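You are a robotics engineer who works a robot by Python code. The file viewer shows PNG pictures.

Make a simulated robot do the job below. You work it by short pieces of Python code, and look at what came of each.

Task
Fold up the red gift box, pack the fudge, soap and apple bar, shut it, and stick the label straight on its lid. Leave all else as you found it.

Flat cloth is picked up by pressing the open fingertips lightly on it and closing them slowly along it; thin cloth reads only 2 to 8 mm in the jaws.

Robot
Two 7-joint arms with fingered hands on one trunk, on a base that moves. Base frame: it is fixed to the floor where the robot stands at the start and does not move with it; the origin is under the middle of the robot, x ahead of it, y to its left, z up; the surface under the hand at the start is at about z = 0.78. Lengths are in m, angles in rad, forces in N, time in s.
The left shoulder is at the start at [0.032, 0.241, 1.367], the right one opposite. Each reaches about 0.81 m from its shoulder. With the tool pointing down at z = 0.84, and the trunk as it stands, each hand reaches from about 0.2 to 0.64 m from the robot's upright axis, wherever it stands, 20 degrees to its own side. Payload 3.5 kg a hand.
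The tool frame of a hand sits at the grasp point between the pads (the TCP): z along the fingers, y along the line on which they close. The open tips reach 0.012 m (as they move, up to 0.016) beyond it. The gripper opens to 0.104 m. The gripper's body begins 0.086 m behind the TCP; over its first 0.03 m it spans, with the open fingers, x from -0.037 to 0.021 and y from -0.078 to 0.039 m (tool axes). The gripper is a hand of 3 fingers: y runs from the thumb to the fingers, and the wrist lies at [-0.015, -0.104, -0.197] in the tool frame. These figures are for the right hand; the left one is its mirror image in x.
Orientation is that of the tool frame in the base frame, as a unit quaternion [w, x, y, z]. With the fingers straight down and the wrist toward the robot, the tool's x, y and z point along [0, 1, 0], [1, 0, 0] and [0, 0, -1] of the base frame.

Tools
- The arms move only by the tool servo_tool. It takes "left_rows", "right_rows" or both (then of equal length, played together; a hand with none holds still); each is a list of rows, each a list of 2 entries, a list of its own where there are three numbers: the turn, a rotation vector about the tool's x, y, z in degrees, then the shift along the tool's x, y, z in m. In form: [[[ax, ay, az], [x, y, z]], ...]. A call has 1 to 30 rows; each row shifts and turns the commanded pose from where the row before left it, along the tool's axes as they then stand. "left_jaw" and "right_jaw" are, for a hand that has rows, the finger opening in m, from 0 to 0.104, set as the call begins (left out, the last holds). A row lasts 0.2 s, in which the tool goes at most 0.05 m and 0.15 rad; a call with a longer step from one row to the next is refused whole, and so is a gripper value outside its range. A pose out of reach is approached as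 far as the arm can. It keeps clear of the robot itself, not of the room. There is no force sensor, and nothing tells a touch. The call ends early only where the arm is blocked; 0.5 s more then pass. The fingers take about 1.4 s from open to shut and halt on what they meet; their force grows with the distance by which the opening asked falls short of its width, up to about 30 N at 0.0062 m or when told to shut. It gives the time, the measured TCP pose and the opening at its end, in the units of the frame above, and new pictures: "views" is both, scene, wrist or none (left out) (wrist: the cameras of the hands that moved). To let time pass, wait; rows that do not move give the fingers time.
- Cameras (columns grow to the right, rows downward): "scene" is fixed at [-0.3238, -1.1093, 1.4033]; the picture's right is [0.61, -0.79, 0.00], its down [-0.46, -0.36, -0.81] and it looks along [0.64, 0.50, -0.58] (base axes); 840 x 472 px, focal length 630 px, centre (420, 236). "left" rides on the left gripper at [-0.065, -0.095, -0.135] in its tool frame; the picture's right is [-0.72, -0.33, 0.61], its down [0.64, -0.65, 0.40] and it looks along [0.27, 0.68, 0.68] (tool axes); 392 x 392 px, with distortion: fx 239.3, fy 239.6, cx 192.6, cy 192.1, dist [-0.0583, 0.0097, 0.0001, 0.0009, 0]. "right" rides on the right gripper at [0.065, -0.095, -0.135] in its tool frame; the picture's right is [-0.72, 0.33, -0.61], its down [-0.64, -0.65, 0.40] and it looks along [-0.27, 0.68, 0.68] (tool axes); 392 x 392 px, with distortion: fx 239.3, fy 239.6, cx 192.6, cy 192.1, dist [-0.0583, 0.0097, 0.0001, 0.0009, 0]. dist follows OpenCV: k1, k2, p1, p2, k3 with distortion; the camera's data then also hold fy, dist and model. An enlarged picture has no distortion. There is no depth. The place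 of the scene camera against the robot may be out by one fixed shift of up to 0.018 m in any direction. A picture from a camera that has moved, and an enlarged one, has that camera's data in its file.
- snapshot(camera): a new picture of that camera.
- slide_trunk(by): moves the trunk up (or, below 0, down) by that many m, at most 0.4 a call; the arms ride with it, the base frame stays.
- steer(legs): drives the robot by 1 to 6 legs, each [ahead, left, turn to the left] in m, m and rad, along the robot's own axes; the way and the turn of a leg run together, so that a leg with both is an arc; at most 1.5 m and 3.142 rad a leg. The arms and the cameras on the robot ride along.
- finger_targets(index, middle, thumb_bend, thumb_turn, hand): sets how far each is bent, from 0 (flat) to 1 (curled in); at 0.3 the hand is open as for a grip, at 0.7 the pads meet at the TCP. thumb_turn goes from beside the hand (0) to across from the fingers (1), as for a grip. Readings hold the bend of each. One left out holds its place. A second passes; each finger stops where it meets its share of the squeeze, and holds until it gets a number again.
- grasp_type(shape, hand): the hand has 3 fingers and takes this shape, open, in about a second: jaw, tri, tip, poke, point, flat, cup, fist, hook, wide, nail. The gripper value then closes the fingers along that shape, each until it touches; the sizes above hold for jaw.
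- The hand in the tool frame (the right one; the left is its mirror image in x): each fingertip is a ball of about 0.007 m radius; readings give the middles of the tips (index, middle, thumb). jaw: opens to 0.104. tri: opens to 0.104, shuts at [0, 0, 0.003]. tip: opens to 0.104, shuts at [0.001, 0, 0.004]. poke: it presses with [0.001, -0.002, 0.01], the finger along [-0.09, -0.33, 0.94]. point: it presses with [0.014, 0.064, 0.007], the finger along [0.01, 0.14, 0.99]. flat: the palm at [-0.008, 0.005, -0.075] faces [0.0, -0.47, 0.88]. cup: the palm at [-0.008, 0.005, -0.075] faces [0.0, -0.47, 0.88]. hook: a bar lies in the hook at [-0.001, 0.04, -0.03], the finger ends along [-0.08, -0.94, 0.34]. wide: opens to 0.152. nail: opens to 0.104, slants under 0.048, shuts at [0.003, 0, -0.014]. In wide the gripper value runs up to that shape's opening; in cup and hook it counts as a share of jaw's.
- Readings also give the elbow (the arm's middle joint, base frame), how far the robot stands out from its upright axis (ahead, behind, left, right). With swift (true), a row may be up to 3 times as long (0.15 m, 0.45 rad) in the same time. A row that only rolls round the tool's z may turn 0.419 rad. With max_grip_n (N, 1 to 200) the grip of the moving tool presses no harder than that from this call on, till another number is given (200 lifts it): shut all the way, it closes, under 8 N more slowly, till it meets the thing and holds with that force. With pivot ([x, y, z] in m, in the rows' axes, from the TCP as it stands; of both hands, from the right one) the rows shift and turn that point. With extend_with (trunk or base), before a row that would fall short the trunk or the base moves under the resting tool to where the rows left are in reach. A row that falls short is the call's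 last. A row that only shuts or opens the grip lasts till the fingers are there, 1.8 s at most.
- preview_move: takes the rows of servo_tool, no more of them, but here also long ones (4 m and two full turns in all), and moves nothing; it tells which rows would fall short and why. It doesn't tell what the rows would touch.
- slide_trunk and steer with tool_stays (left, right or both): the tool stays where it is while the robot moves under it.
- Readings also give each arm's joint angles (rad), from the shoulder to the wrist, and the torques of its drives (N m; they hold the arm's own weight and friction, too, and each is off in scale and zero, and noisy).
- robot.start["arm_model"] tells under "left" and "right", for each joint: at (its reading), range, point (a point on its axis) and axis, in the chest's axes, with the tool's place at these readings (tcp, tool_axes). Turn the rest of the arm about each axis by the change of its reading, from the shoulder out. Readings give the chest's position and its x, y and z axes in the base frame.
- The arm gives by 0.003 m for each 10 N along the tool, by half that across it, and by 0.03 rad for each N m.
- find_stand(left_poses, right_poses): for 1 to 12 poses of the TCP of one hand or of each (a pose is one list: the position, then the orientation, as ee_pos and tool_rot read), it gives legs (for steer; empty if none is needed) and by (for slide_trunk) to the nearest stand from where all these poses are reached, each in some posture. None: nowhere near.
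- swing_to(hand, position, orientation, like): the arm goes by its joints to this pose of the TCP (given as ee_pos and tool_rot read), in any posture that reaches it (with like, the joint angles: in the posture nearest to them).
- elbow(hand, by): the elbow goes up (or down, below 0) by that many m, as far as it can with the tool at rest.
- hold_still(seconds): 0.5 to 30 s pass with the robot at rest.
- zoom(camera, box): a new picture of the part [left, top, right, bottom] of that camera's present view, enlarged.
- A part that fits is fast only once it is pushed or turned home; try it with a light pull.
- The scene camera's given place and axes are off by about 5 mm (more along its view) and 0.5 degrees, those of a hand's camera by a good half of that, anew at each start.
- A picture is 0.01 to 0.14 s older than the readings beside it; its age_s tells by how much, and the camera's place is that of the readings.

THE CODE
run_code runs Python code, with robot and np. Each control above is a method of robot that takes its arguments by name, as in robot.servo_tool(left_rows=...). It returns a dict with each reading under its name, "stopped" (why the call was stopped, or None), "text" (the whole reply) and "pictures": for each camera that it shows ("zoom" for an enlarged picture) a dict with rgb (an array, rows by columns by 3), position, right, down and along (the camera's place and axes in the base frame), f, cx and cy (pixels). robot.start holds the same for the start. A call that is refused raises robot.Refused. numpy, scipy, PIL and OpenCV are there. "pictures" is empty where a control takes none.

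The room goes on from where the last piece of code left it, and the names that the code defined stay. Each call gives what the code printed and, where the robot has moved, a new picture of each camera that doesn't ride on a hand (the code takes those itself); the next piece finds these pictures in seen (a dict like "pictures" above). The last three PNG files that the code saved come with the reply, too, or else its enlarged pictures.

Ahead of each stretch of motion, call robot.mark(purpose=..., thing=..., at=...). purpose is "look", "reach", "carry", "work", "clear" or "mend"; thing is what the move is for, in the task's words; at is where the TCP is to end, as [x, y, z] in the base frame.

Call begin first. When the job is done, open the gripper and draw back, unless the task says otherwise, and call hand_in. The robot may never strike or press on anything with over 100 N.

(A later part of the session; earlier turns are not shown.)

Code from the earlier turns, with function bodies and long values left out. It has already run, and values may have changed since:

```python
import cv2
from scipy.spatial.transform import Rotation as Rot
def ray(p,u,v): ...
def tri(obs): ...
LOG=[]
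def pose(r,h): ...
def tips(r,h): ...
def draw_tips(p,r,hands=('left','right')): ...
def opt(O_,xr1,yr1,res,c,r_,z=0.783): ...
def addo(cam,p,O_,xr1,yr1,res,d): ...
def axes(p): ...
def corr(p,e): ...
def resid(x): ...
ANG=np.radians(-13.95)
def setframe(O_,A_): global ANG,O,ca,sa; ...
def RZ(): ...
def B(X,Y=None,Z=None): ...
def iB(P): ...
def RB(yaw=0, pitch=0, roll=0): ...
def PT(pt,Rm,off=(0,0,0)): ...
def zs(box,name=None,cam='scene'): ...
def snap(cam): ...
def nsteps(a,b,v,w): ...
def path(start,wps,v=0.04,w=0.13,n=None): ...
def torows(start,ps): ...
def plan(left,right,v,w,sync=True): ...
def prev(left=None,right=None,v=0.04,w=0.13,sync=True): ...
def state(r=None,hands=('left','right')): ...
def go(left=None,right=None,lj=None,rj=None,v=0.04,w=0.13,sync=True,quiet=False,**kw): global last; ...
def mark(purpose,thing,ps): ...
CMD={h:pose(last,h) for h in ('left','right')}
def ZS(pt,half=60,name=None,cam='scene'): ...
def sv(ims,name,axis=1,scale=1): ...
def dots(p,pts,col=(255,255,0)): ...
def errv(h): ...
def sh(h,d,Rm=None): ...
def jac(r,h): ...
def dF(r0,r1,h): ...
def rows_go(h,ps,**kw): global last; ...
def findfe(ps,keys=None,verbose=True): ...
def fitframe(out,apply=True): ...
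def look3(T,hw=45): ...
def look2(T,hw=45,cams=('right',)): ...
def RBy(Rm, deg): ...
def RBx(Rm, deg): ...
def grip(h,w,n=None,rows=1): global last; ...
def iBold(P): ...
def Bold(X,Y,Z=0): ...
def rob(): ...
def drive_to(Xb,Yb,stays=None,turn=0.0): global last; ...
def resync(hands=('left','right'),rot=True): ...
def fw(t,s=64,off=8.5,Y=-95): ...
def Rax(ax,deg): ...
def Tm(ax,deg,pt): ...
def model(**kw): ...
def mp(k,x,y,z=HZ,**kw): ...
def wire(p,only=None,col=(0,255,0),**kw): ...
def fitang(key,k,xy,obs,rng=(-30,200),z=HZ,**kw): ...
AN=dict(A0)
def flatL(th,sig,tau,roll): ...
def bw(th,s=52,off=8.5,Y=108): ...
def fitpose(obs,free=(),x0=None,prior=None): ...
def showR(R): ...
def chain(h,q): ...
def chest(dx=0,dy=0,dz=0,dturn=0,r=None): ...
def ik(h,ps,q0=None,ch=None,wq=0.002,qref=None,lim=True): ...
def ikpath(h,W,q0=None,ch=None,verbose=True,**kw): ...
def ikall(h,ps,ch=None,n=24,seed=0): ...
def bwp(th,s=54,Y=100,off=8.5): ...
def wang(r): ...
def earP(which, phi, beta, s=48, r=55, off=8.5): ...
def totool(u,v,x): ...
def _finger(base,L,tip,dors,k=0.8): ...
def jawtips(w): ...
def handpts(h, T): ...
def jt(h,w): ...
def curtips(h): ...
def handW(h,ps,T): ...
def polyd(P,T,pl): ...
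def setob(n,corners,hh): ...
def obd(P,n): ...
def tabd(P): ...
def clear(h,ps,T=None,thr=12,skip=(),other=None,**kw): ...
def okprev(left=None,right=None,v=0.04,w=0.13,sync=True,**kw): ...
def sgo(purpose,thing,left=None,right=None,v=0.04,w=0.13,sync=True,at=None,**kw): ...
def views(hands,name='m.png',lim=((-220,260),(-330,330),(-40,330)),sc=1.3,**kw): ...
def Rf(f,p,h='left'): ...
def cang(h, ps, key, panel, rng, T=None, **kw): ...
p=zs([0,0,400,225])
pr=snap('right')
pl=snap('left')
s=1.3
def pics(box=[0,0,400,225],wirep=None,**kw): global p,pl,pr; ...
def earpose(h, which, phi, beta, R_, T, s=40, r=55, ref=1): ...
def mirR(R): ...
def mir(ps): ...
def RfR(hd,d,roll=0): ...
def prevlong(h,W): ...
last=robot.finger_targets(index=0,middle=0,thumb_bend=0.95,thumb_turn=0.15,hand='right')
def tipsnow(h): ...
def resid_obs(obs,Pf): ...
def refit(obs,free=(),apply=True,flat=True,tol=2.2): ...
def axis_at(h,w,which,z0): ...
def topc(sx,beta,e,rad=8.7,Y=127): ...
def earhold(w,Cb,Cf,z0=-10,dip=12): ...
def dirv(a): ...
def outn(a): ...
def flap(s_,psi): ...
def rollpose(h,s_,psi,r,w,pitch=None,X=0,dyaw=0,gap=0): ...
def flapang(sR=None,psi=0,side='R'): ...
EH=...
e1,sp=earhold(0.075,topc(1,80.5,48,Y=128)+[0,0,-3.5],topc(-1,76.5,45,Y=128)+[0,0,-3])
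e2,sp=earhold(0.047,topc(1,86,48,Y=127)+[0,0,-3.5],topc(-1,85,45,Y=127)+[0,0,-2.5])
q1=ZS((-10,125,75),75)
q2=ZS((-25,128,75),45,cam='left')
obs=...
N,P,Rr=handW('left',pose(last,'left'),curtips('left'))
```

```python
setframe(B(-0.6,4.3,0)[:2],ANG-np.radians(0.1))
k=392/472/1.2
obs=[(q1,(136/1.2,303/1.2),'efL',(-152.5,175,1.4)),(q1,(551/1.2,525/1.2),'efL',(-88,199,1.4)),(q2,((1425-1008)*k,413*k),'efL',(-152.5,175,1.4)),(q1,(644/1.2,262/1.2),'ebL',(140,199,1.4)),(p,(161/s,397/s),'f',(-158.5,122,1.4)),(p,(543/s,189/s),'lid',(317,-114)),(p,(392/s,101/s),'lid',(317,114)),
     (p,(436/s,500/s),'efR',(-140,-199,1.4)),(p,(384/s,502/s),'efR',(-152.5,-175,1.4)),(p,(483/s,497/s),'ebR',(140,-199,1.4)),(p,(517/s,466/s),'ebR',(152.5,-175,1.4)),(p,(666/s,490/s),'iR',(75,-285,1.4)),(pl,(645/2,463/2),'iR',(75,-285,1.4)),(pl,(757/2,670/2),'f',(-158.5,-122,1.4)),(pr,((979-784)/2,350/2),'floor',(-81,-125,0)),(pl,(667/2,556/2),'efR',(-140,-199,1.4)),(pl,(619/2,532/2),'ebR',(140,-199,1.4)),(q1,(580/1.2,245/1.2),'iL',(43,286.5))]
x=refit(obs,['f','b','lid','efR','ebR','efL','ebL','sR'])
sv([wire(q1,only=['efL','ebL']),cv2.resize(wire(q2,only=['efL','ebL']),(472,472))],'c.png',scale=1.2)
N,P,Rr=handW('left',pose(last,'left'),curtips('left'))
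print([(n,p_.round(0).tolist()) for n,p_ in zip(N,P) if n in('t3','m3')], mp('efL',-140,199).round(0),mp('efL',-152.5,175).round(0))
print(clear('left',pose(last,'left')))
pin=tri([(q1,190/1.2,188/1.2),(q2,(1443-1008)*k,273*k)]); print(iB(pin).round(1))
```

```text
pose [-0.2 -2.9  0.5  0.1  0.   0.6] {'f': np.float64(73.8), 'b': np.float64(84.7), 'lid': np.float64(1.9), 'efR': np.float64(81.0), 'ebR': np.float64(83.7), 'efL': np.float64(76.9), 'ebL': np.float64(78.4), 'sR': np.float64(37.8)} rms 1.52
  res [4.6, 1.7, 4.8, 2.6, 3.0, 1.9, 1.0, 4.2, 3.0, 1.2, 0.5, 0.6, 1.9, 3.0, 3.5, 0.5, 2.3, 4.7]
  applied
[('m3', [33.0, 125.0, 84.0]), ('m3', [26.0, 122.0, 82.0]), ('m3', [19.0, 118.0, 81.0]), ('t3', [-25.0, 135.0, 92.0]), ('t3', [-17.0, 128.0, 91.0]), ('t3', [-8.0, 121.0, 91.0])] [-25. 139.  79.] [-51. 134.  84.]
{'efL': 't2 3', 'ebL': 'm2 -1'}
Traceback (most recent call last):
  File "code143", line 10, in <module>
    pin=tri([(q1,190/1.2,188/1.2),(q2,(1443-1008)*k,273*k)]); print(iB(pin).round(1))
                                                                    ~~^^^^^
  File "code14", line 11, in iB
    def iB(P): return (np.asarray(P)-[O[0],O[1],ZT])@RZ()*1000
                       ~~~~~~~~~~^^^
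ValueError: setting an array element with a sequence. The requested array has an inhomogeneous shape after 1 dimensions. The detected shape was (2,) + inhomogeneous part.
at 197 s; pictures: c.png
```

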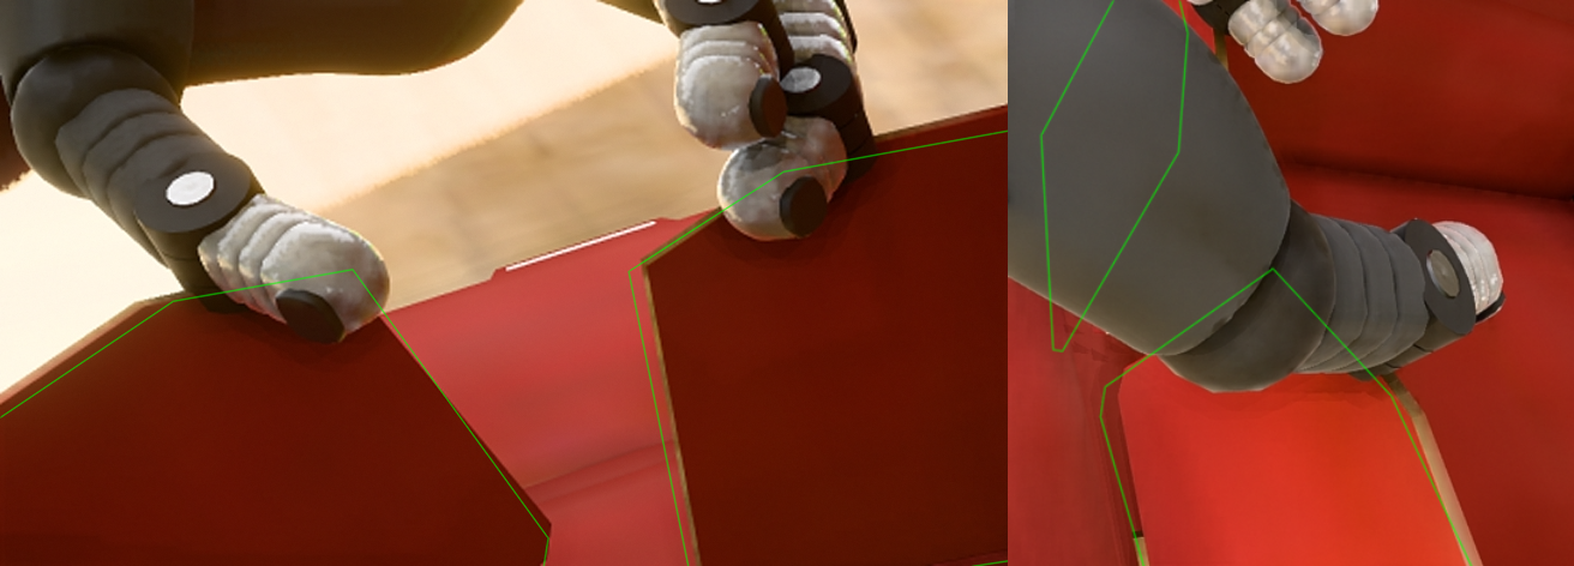

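```python
pin=tri([(q1,190/1.2,188/1.2),(q2,(1443-1008)*k,273*k)]); print(iB(pin[0]).round(1),pin[1])
c2=tri([(q1,136/1.2,303/1.2),(q2,(1425-1008)*k,413*k)]); print('corner2',iB(c2[0]).round(1),c2[1])
c3=tri([(q1,551/1.2,525/1.2),(q2,(1120-1008)*k,372*k)]); print('far bottom',iB(c3[0]).round(1),c3[1],mp('efL',-88,199).round(1))
print(iB(tips(last,'left')).round(1),iB(CMD['left'][0]).round(1),showR(CMD['left'][1]))
for r_ in LOG[-3:]: print(r_['t'],r_['left_bend'],r_['left_grip_width'],(np.array(r_['left_fingertips'])*1000).round(1).tolist())
```

```text
[-44.3 132.2 101. ] [0.00016792020285703787, 0.00016792020285731263]
corner2 [-56.  132.2  86.7] [0.0003999999889748554, 0.00039999998897482554]
far bottom [-10.2 137.5  31.9] [9.856687336041219e-05, 9.856687336053151e-05] [-10.9 139.4  29. ]
[[  4.2 116.9  94.3]
 [ 18.6 118.2  80.6]
 [ -8.  121.3  90.9]] [ -5.8 118.3  85.1] x[ 0.12  0.21 -0.97] y[ 0.99 -0.01  0.12] z[ 0.01 -0.98 -0.21]
195.2 [0.3, 0.3, 0.33, 0.97] 0.0989 [[-5.6, 57.4, 3.4], [11.1, 60.3, 3.6], [-0.1, -60.2, 1.7]]
196.0 [0.39, 0.4, 0.38, 0.98] 0.0825 [[-5.7, 47.4, 4.6], [9.4, 46.7, 4.0], [-0.9, -49.4, 2.5]]
196.7 [0.7, 0.58, 0.85, 1.0] 0.0323 [[-4.8, 11.8, 0.0], [10.5, 24.4, 1.8], [-2.1, -0.8, -3.8]]
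at 197 s; pictures: none, as the robot has not moved
```

```python
last=robot.hold_still(seconds=0.5); LOG.append(last); state(hands=('left',)); print(last['left_bend'],last['left_shape'])
q1=ZS((-10,125,75),75); q2=ZS((-10,125,80),60,cam='left')
sv([draw_tips(q1,last),cv2.resize(draw_tips(q2,last),(472,472))],'c.png',scale=1.2)
print(last['text'][:900])
```

```text
t 197.8 stopped None
  left tcp [ -5.9 116.8  90.3] err [-0.1 -1.5  5.2] rot err [ 0.1  0.1 -0. ] w 0.0479 elbow [-386.  329.  139.]
    tips box [[23.0, 110.9, 99.0], [26.8, 114.5, 82.7], [-38.8, 114.0, 88.3]] tool [[-6.2, 29.8, 4.3], [10.8, 31.6, 4.2], [-2.5, -32.9, 2.7]]
    q [-0.129, 0.218, 0.026, 1.799, 1.682, -0.843, -0.166] tau [-1.08, 3.94, -0.3, 0.39, -1.74, -0.31, -0.35]
[0.52, 0.52, 0.51, 0.99] jaw
t: 197.8
left_ee_pos: [0.1898, 0.0289, 0.8708]
left_tool_rot: [0.434, 0.624, 0.464, -0.456]
left_grip_width: 0.0479
left_shape: jaw
left_bend: [0.52, 0.52, 0.51, 0.99]
left_fingertips: [[-0.0062, 0.0298, 0.0043], [0.0108, 0.0316, 0.0042], [-0.0025, -0.0329, 0.0027]]
left_joint angles: [-0.129, 0.218, 0.026, 1.799, 1.682, -0.843, -0.166]
left_joint torques: [-1.08, 3.94, -0.3, 0.39, -1.74, -0.31, -0.35]
left_elbow: [-0.1454, 0.3073, 0.9199]
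right_ee_pos: [0.1159, -0.3554, 0.8195]
right_tool_rot: [0.046, 0.116, 0.92, 0.371]
right_grip_width: 0.0446
right_shape: jaw
right_bend: [0.53, 0.53, 0.53, 1.0]
right_fingertips: [[0.0057, 0.0285, 0.0044], [-0.0106, 0.0285, 0.0038], [-0.0007, -0.0301, 0.0031]]
right_joint angles: [0.546, 0.592, -0.206, 0.822, 1.997, -1.765, -1.909]
right_joint torques: [9.02, 5.93, 2.17, 4.1, 0.82, -0.27, 0.16]
right_elbow: [-0.1368, -0.4255, 0.9931]
trunk travel left
at 198 s; pictures: scene, c.png
```

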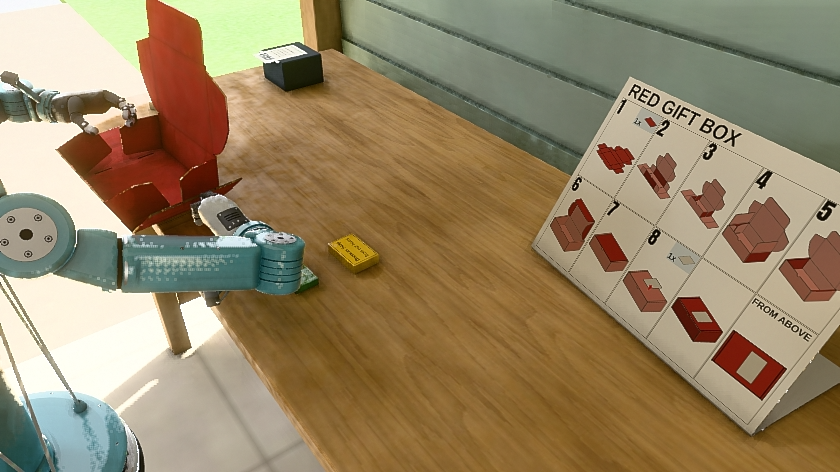

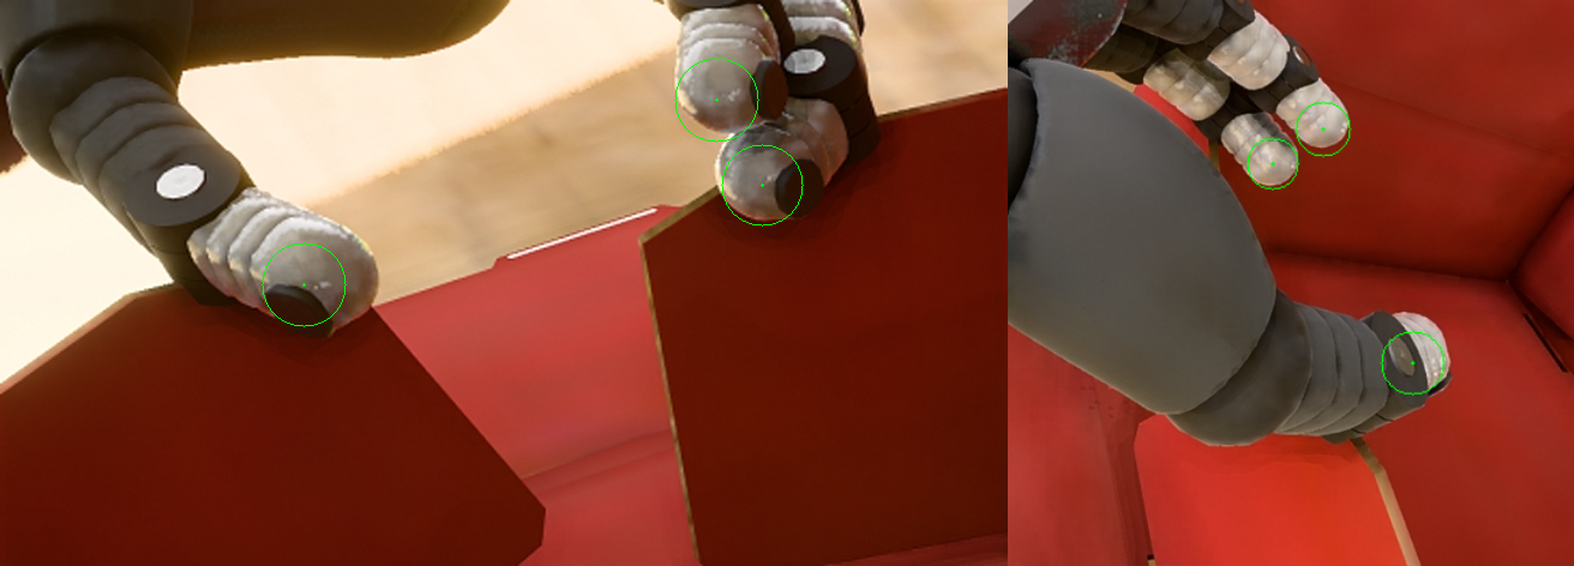

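```python
last=robot.finger_targets(thumb_bend=0.62,hand='left'); LOG.append(last); state(hands=('left',)); print(last['left_bend'])
q1=ZS((-10,125,75),75); q2=ZS((-10,125,80),60,cam='left')
pics([0,0,400,225],wirep=['floor','efL','ebL','f','b','lid'],f=80)
sv([draw_tips(q1,last),cv2.resize(draw_tips(q2,last),(472,472))],'c.png',scale=1.2)
```

```text
t 199.2 stopped None
  left tcp [ -5.5 117.9  88.6] err [ 0.3 -0.4  3.5] rot err [ 0.1 -0.   0.1] w 0.0331 elbow [-390.  328.  139.]
    tips box [[23.4, 112.0, 97.3], [26.5, 116.5, 81.4], [-22.2, 115.4, 86.9]] tool [[-6.2, 29.8, 4.3], [10.6, 30.9, 3.2], [-0.9, -16.8, 2.6]]
    q [-0.131, 0.213, 0.028, 1.792, 1.686, -0.845, -0.18] tau [0.51, 3.3, -0.02, 2.24, -0.75, -0.38, -0.17]
[0.52, 0.51, 0.62, 1.0]
at 200 s; pictures: scene, s.png, h.png, c.png
```

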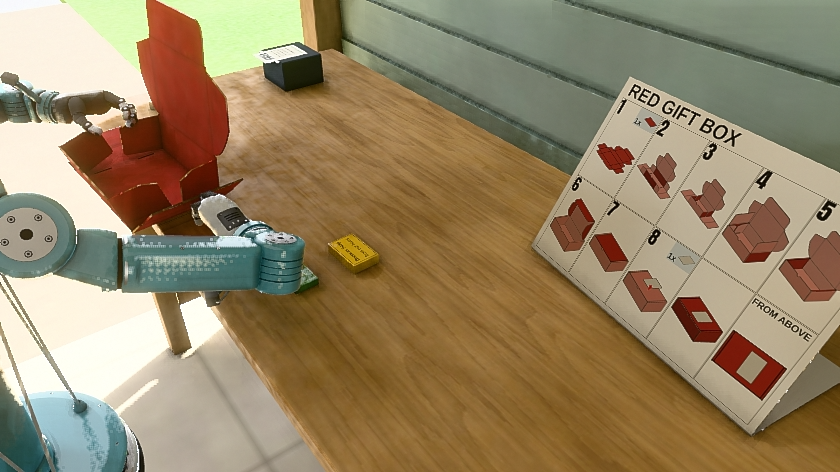

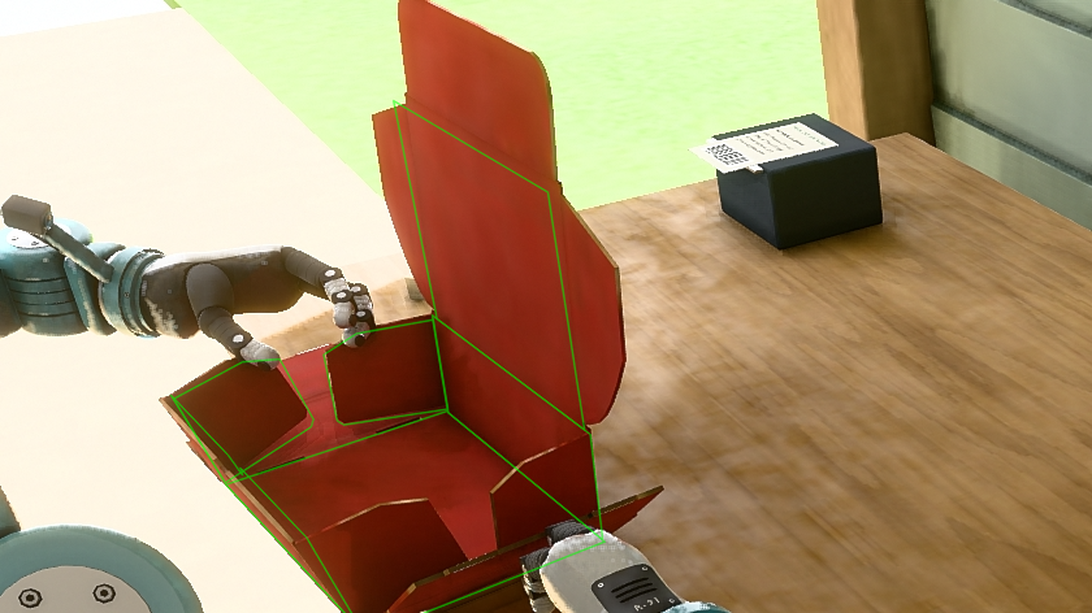

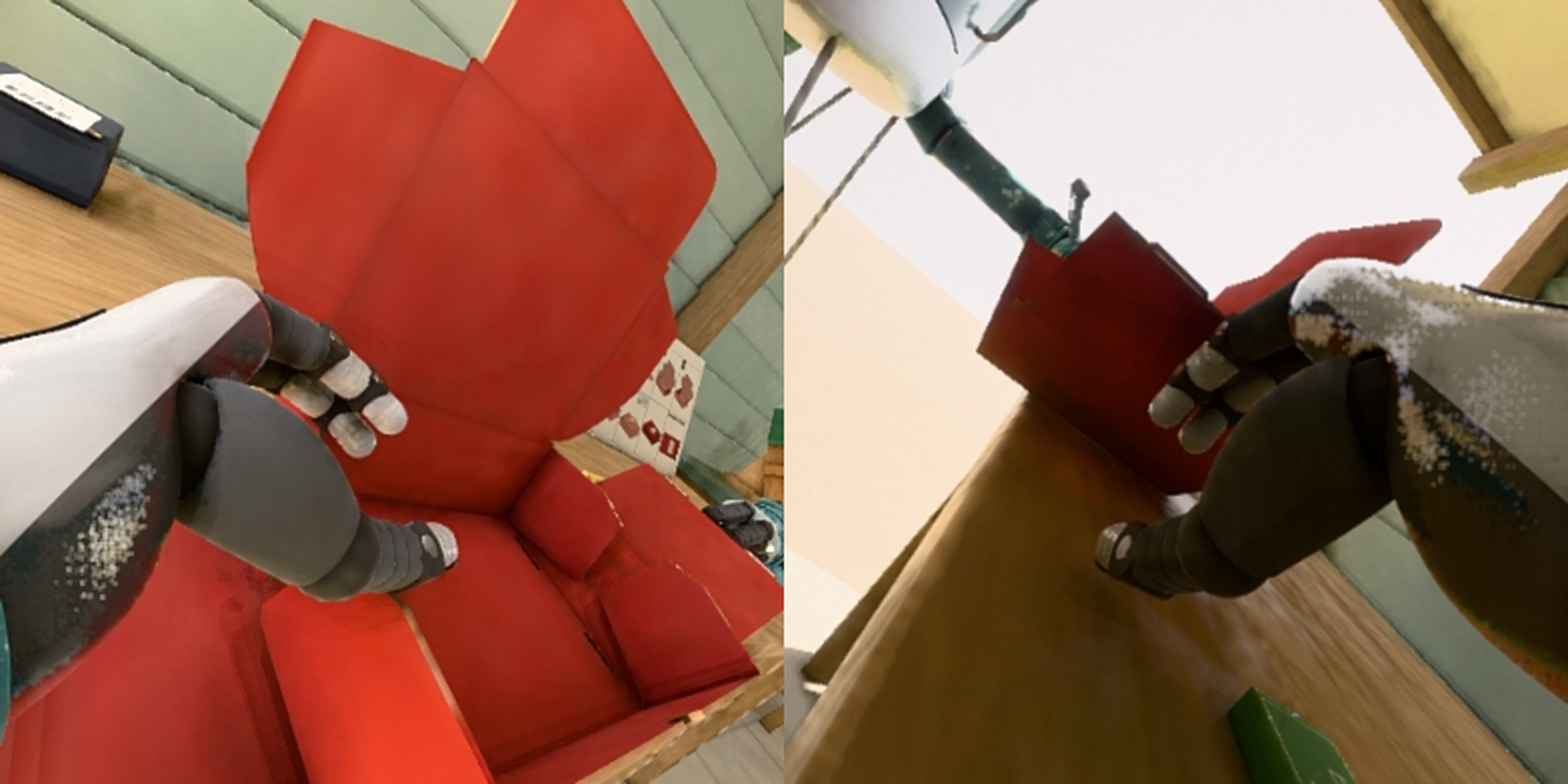

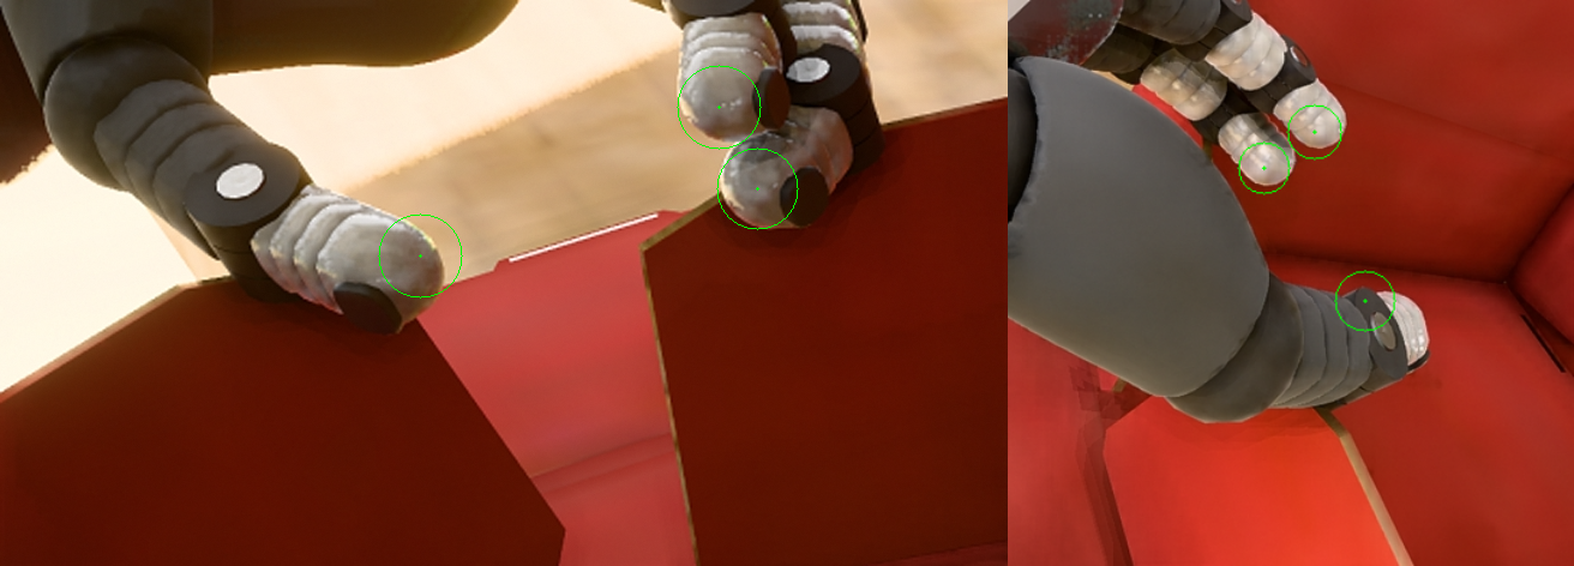

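```python
def rotabout(ps,pt,axis,deg,d=(0,0,0)):
    Rr=Rot.from_rotvec(RZ()@np.array(axis,float)*np.radians(deg)).as_matrix(); c=B(pt)
    return (c+Rr@(ps[0]-c)+RZ()@np.array(d,float)/1000,Rr@ps[1])
ps=rotabout(CMD['left'],(35,127,84),(0,1,0),-5.5)
print(iB(ps[0]+ps[1]@curtips('left')[2]/1000).round(1),iB(CMD['left'][0]+CMD['left'][1]@curtips('left')[2]/1000).round(1))
go(left=[ps],w=0.06,quiet=True)
last=robot.finger_targets(thumb_bend=0.73,hand='left'); LOG.append(last); state(hands=('left',)); print(last['left_bend'])
q1=ZS((-10,125,75),75); q2=ZS((-10,125,80),60,cam='left')
pics([0,0,400,225],wirep=['floor','efL','ebL','f','b','lid'],f=80)
sv([draw_tips(q1,last),cv2.resize(draw_tips(q2,last),(472,472))],'c.png',scale=1.2)
```

```text
[-22.2 115.8  77.9] [-22.5 115.8  83.4]
t 201.3 stopped None
  left tcp [ -5.8 116.1  83.7] err [-0.2 -2.2  2.5] rot err [ 0.1 -0.4  0.3] w 0.0153 elbow [-389.  326.  139.]
    tips box [[22.0, 110.2, 95.3], [28.0, 113.3, 79.5], [-6.4, 114.5, 83.4]] tool [[-6.2, 29.8, 4.3], [10.8, 32.1, 4.6], [-0.2, -0.6, 1.6]]
    q [-0.126, 0.213, 0.014, 1.73, 1.824, -0.843, -0.394] tau [2.31, 1.89, 0.69, 3.14, 0.18, 0.03, 0.02]
[0.52, 0.51, 0.77, 1.0]
at 201 s; pictures: scene, s.png, h.png, c.png
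```

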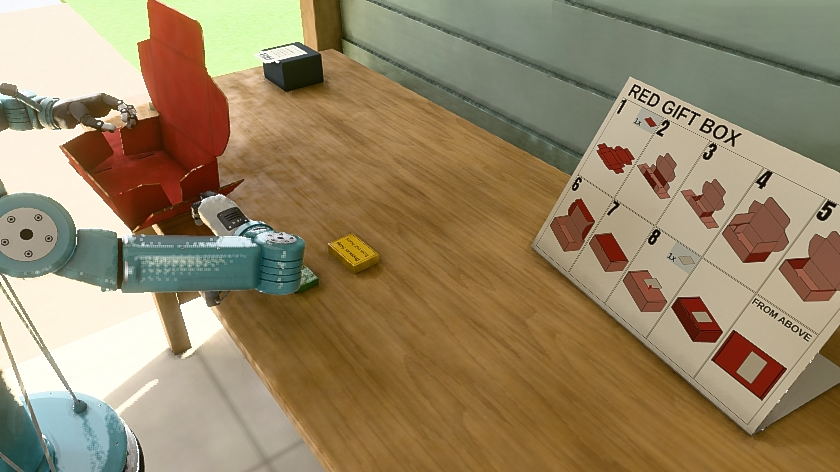

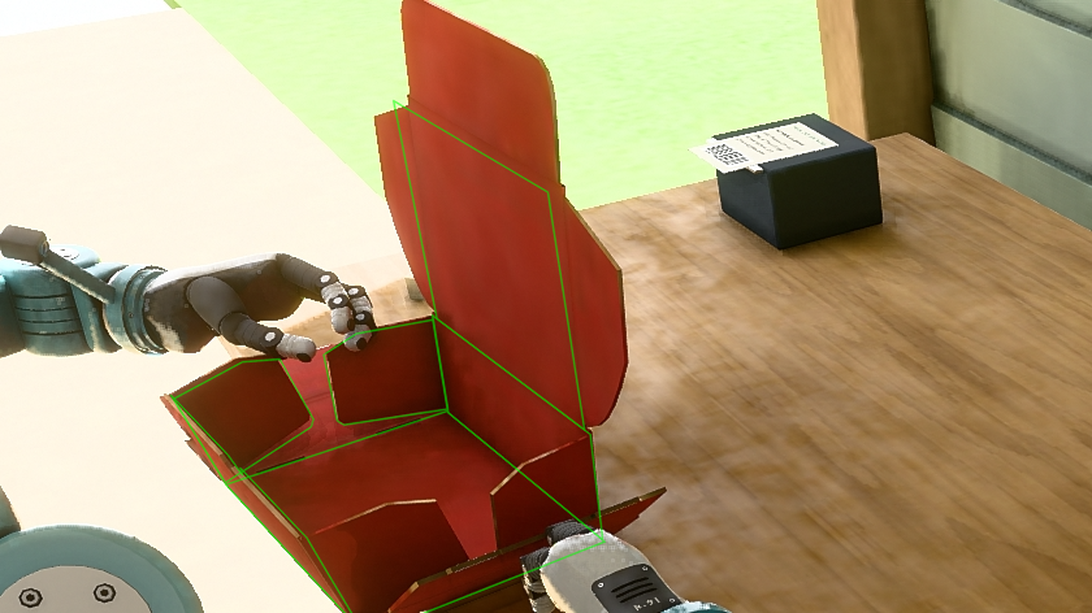

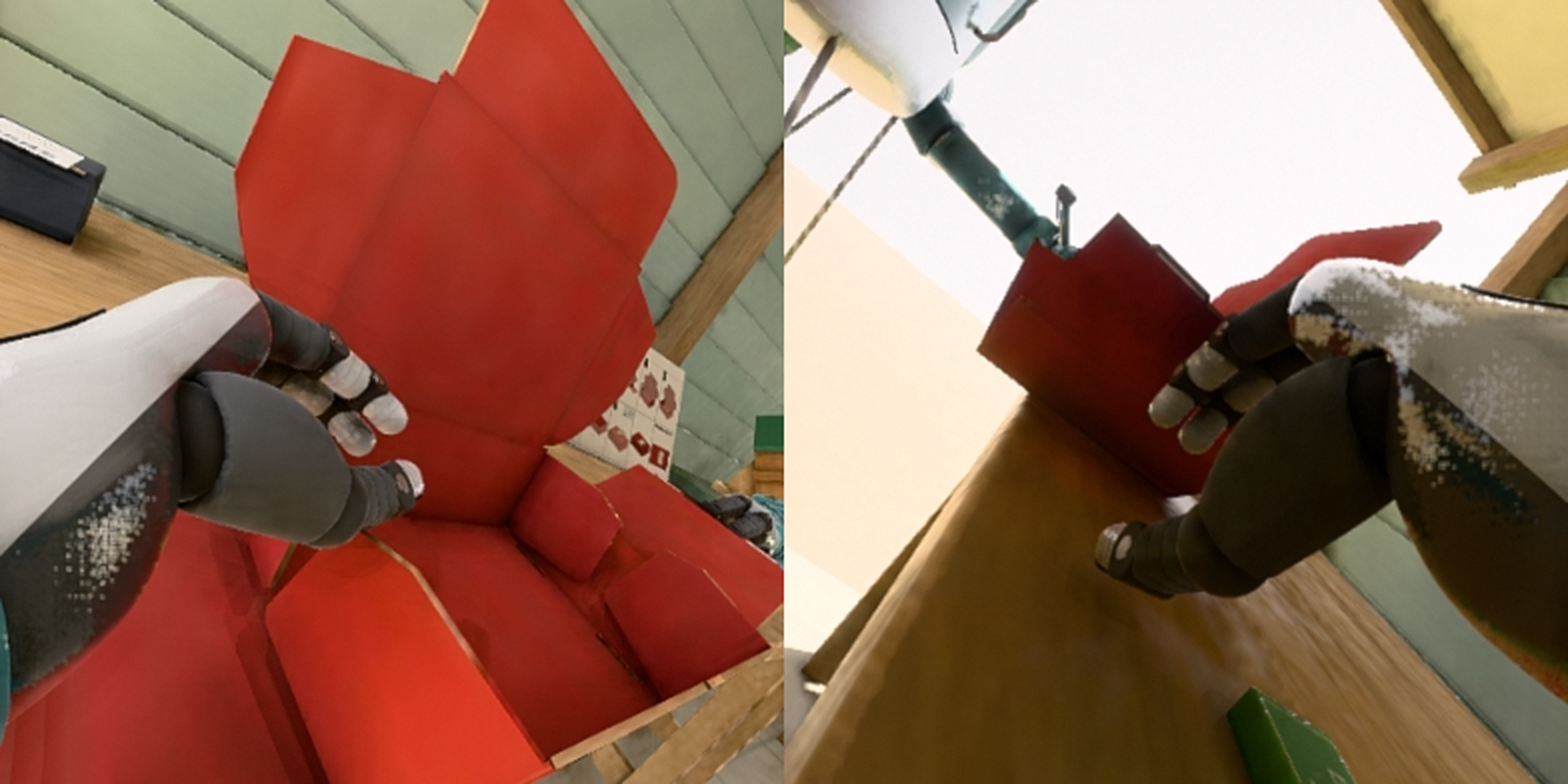

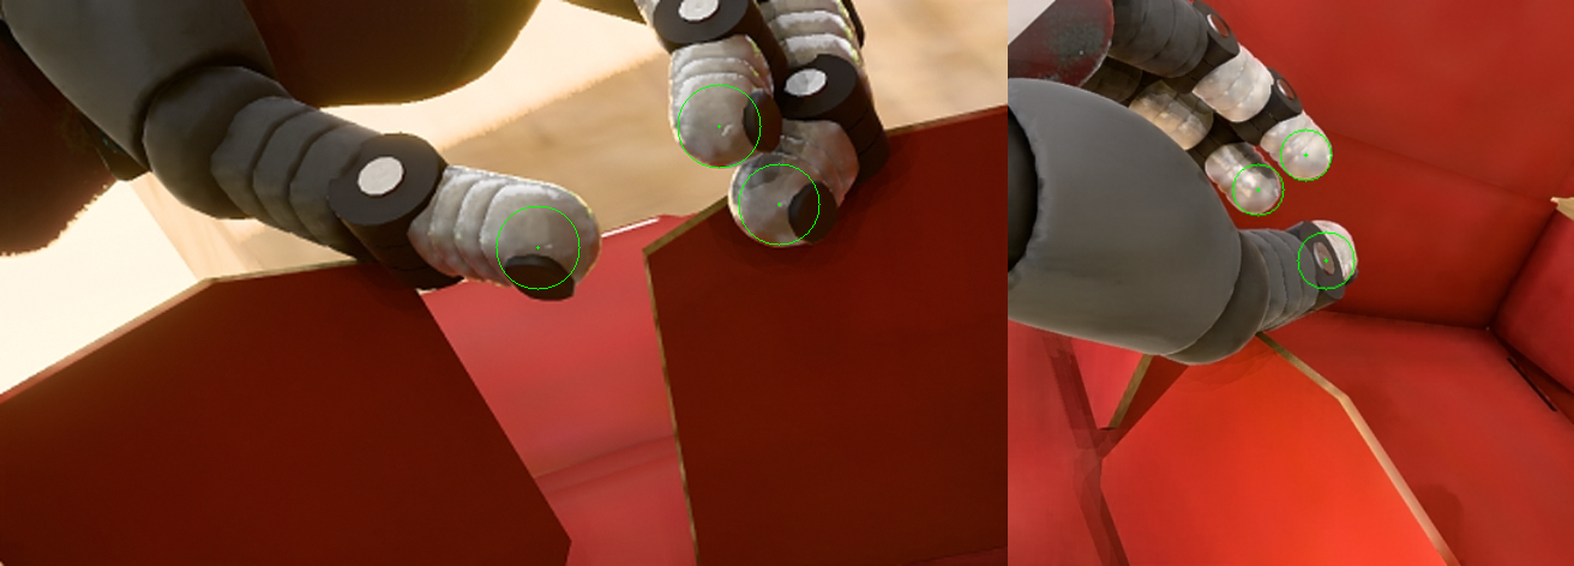

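```python
ps=rotabout(CMD['left'],(36,127,83),(0,1,0),-8.5,d=(0.5,0,-1))
print(clear('left',ps))
go(left=[ps],w=0.05); print(last['left_bend'])
q1=ZS((-10,125,75),75); q2=ZS((-10,125,80),60,cam='left')
pics([0,0,400,225],wirep=['floor','efL','ebL','f','b','lid'],f=83)
sv([draw_tips(q1,last),cv2.resize(draw_tips(q2,last),(472,472))],'c.png',scale=1.2)
```

```text
{'efL': 't2 -8', 'ebL': 'm2 -3'}
t 202.3 stopped None
  left tcp [ -4.2 117.3  78.4] err [ 0.2 -1.   4.4] rot err [-0.1 -0.5  0.2] w 0.012 elbow [-379.  328.  136.]
    tips box [[21.6, 111.5, 94.0], [30.8, 115.6, 79.8], [-1.6, 117.3, 81.6]] tool [[-6.2, 29.8, 4.3], [10.8, 33.2, 3.6], [-2.0, 3.6, -0.5]]
    q [-0.103, 0.211, 0.002, 1.637, 2.0, -0.874, -0.679] tau [0.76, 3.0, -0.5, 1.98, -0.48, -0.31, -0.09]
[0.52, 0.51, 0.76, 1.0]
at 202 s; pictures: scene, s.png, h.png, c.png
```

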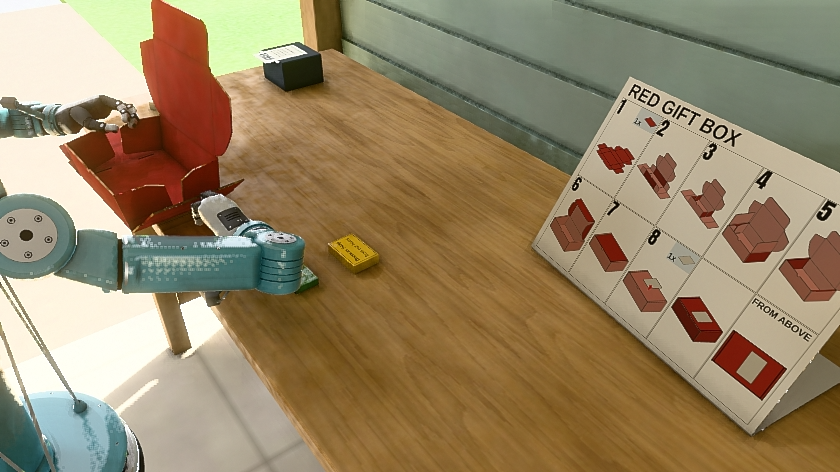

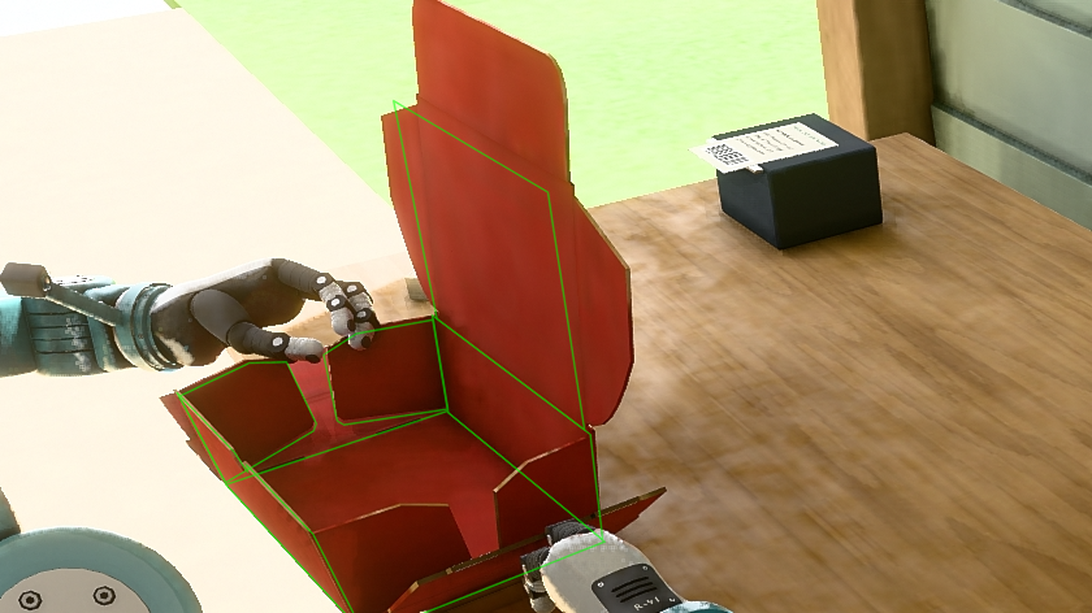

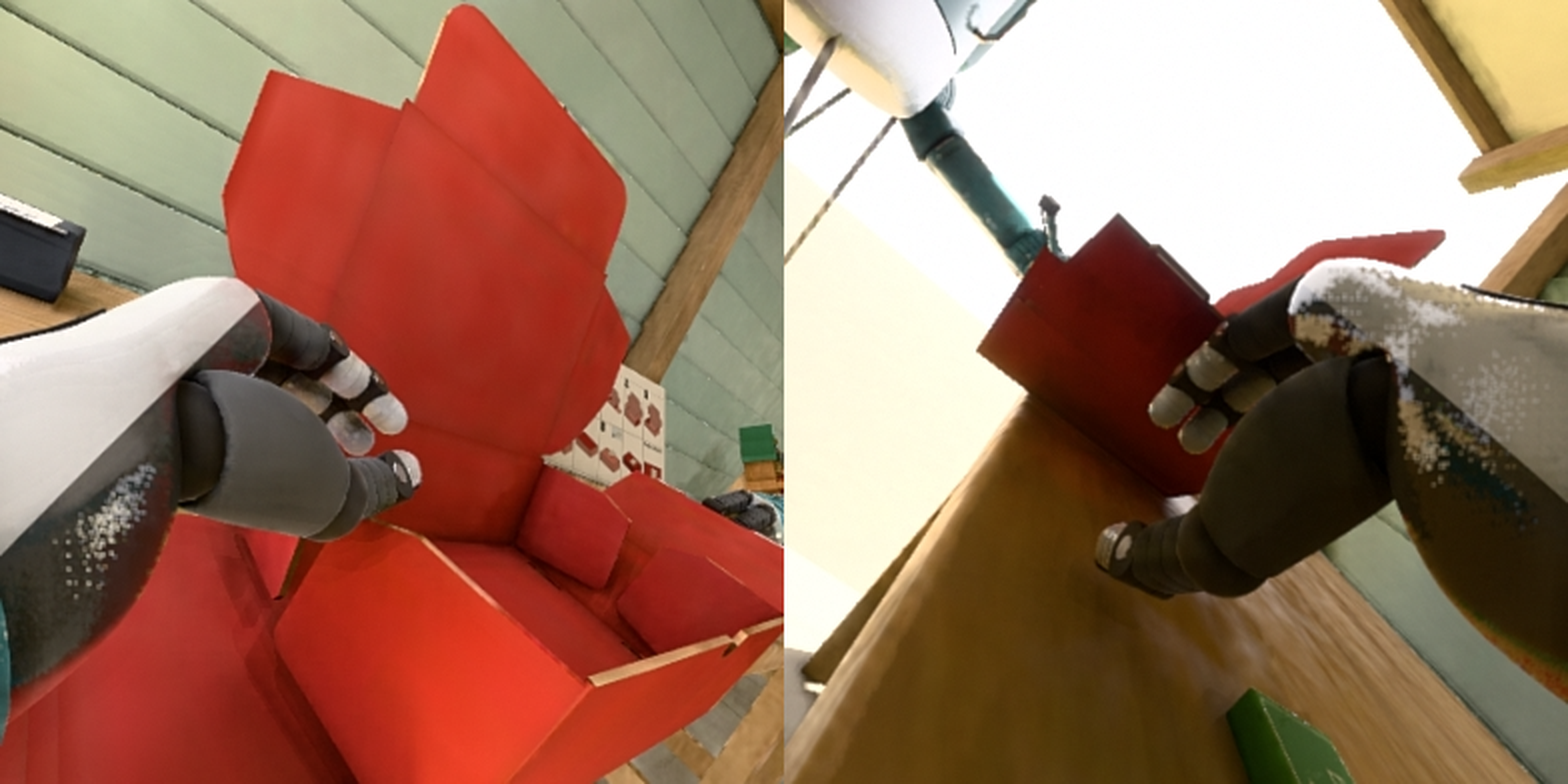

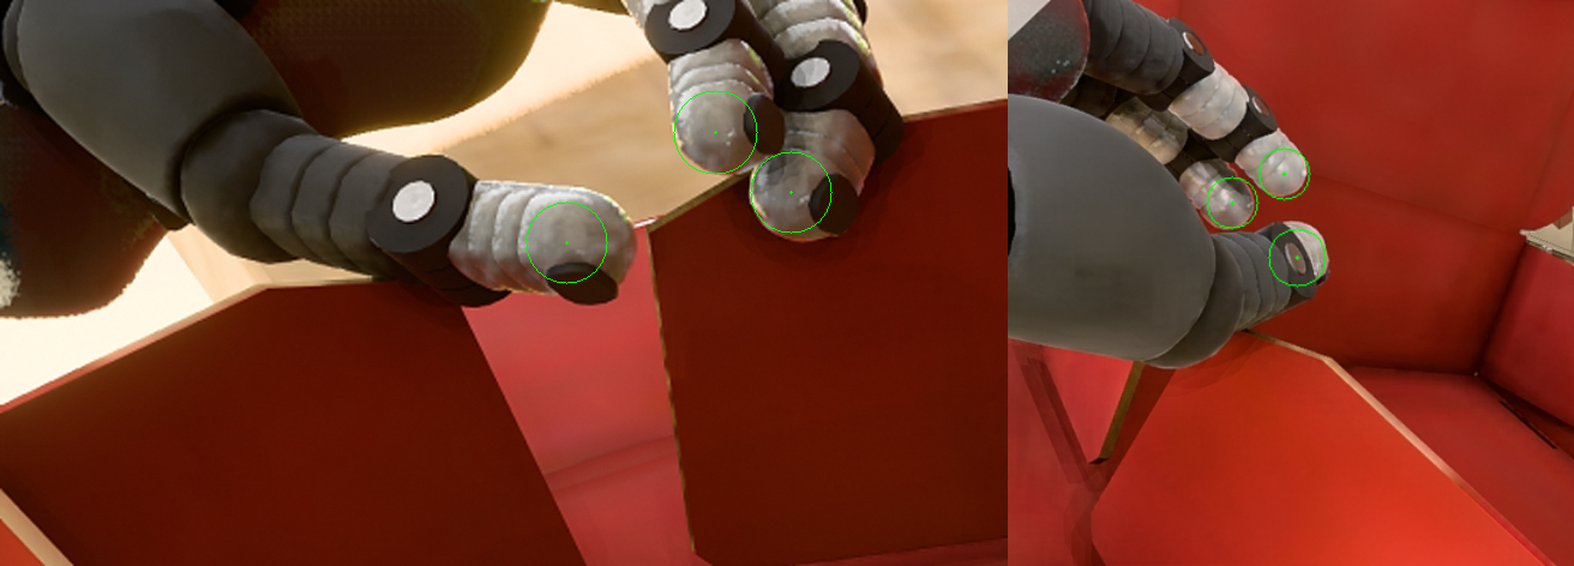

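```python
AN.update(f=82,b=82.5,lid=0,efR=82,ebR=84,efL=77,ebL=78,sR=38)
print(clear('right',CMD['right'],thr=15))
W1=[rollpose('right',s_,psi,r,0.045,pt,X=-2,dyaw=dy)[0] for s_,psi,r,pt,dy in [(40,3,54,45,3),(54,12,54,47,2)]]
W2=[rollpose('right',s_,psi,r,0.07,pt,X=-2)[0] for s_,psi,r,pt in [(68,26,55,48),(80,43,57,48),(87,60,58,None),(88.5,80,60,None)]]
okprev(right=W1+W2,v=0.015,w=0.1)
mark('work','right side wall of the red gift box',W2[-1])
go(right=W1,v=0.018,w=0.1,quiet=True)
go(right=W2,rj=0.07,v=0.015,w=0.1); state(hands=('left',))
pics([0,0,400,225],wirep=['floor','sR','iR'],**flapang(88,80))
```

```text
{'iR': 'm2 -1', 'table': 't3 9'}
16 rows: every row is in reach
t 206.5 stopped None
  right tcp [  -2.1 -103.4   84.4] err [-0.1 -1.   0.6] rot err [-0.2 -0.3  0.4] w 0.0711 elbow [-261. -359.  183.]
    tips box [[-7.9, -66.6, 105.9], [8.7, -66.2, 105.9], [-1.8, -136.6, 56.6]] tool [[6.1, 42.4, 3.6], [-10.5, 42.9, 3.9], [-0.5, -43.2, 3.6]]
    q [0.454, 0.497, -0.384, 1.517, 1.803, -1.349, -1.403] tau [8.06, 2.77, 2.14, 4.74, 0.44, 0.14, 0.25]
t 206.5 stopped None
  left tcp [ -3.8 117.9  77.7] err [ 0.6 -0.4  3.7] rot err [-0.  -0.3  0.3] w 0.0126 elbow [-380.  330.  135.]
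    tips box [[22.0, 112.1, 93.3], [31.1, 116.9, 77.8], [-2.9, 117.4, 80.7]] tool [[-6.2, 29.8, 4.3], [12.1, 32.6, 3.1], [-2.5, 2.0, -0.1]]
    q [-0.101, 0.211, 0.0, 1.634, 2.0, -0.874, -0.682] tau [0.64, 2.79, 0.0, 2.22, -0.41, -0.23, -0.09]
at 207 s; pictures: scene, s.png, h.png
```

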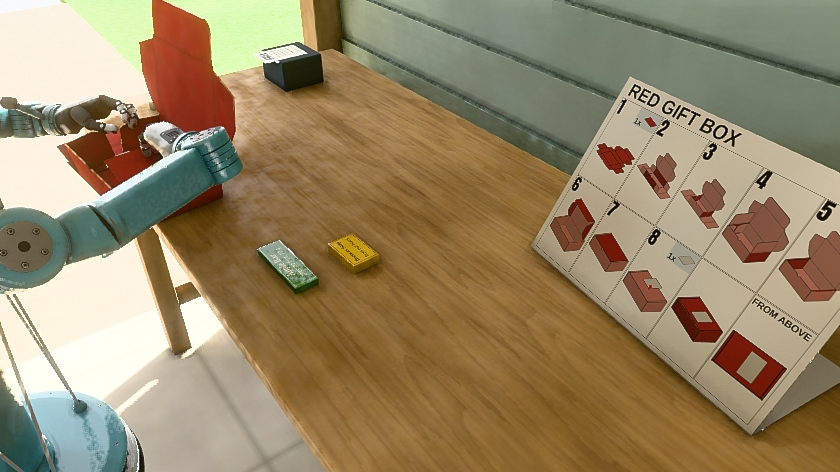

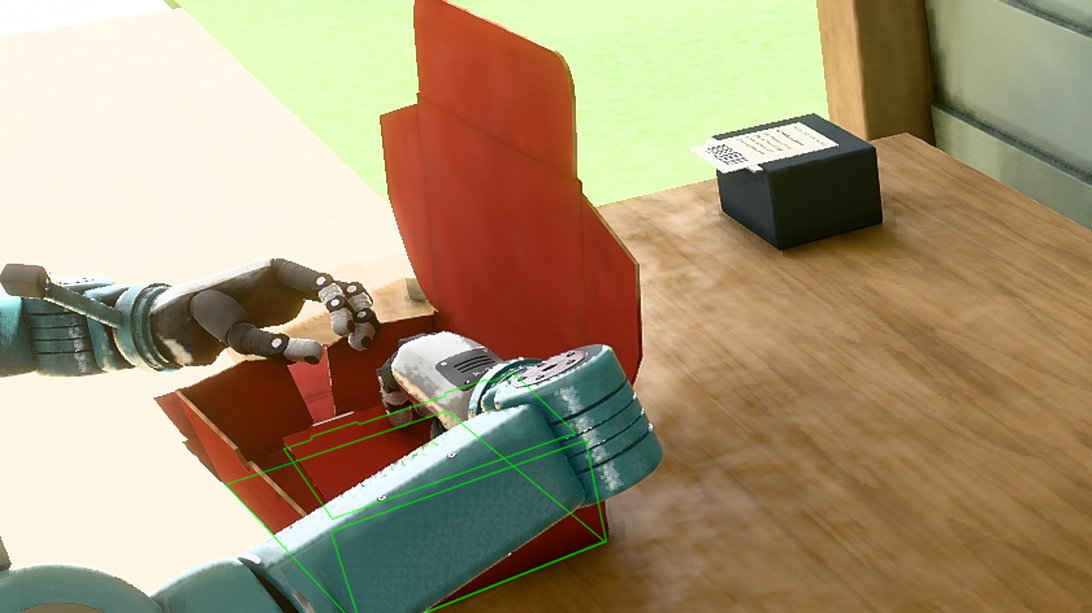

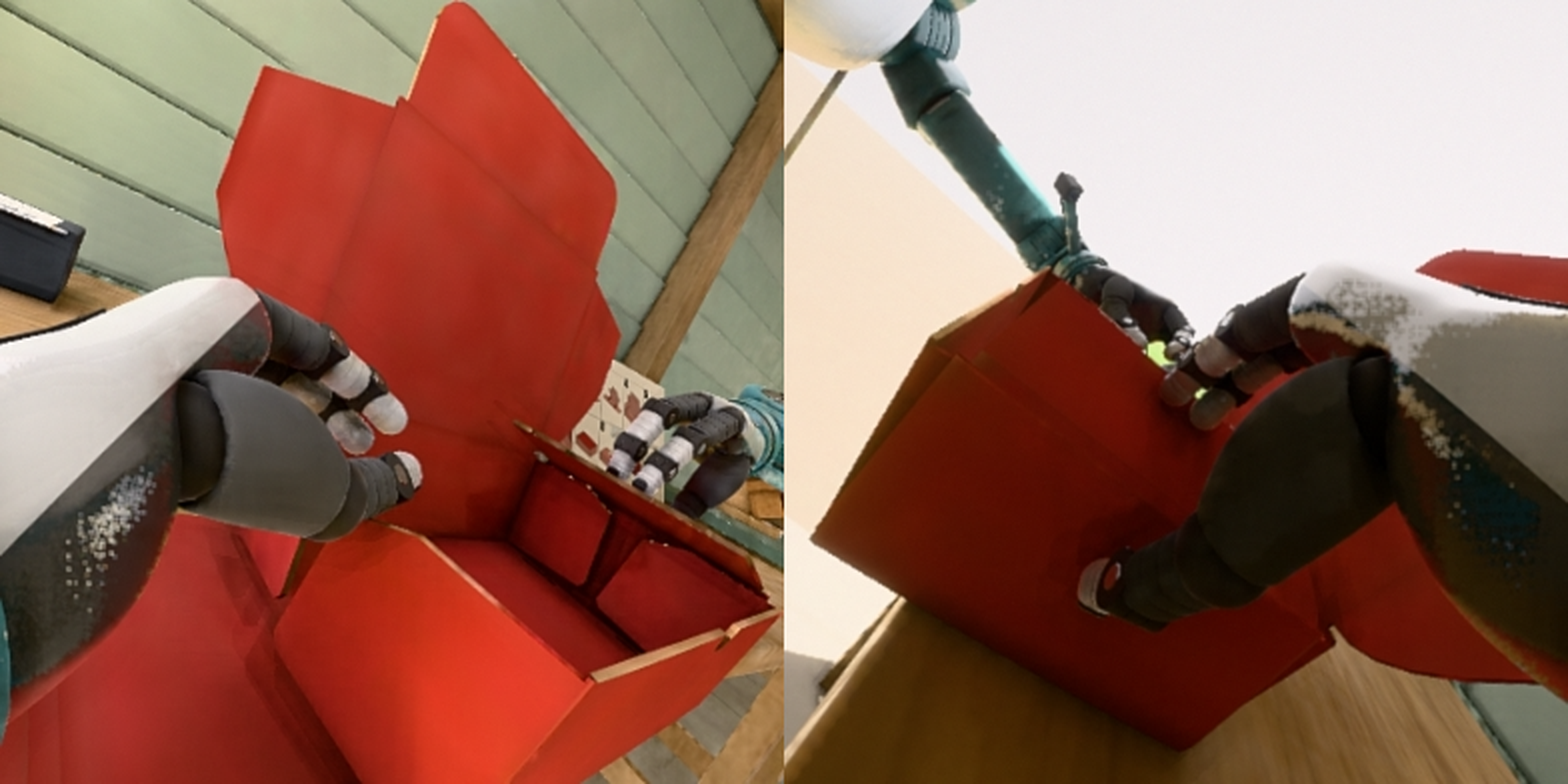

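```python
AN.update(**flapang(88,78),efR=90,ebR=90)
obs=[(pr,((812-784)/2,540/2),'floor',(-82,-126,0)),(pr,((1185-784)/2,750/2),'floor',(82,-126,0)),(p,(155/s,398/s),'iL',(-75,285)),(p,(183/s,441/s),'sL',(-82,203)),(p,(607/s,540/s),'floor',(82,-126,0)),(p,(285/s,437/s),'iR',(-75,-285,1.4)),(pl,(515/2,421/2),'iR',(75,-285,1.4)),(pr,((1055-784)/2,274/2),'iR',(-75,-285,0)),
     (p,(178/s,391/s),'f',(-158.5,122,1.4)),(pl,(592/2,680/2),'f',(-158.5,122,1.4)),(p,(581/s,181/s),'lid',(317,-114)),(p,(418/s,94/s),'lid',(317,114)),(pl,(403/2,98/2),'lid',(317,114)),(pl,(597/2,272/2),'lid',(317,-114)),(pr,((950-784)/2,353/2),'sR',(-82,-203,0)),(pr,((1334-784)/2,627/2),'b',(159,-120,1.4))]
refit(obs,['f','b','lid','sR','iR'])
sv([wire(pl,only=['sR','iR','efR','ebR','f','floor']),wire(pr,only=['sR','iR','f','b'])],'h.png',scale=2)
print(iB(tips(last,'right')).round(1))
```

```text
pose [ 1.3  4.   0.5  0.  -0.   0.7] {'f': np.float64(83.3), 'b': np.float64(82.8), 'lid': np.float64(-2.9), 'sR': np.float64(90.1), 'iR': np.float64(36.7)} rms 1.35
  res [0.8, 2.3, 3.0, 1.1, 1.1, 2.8, 1.0, 4.8, 1.9, 1.5, 2.8, 0.7, 3.2, 2.7, 2.4, 3.7]
  applied
[[ -10.1  -70.5  105.9]
 [   6.5  -70.2  105.9]
 [  -4.9 -140.6   56.6]]
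at 207 s; pictures: h.png
```

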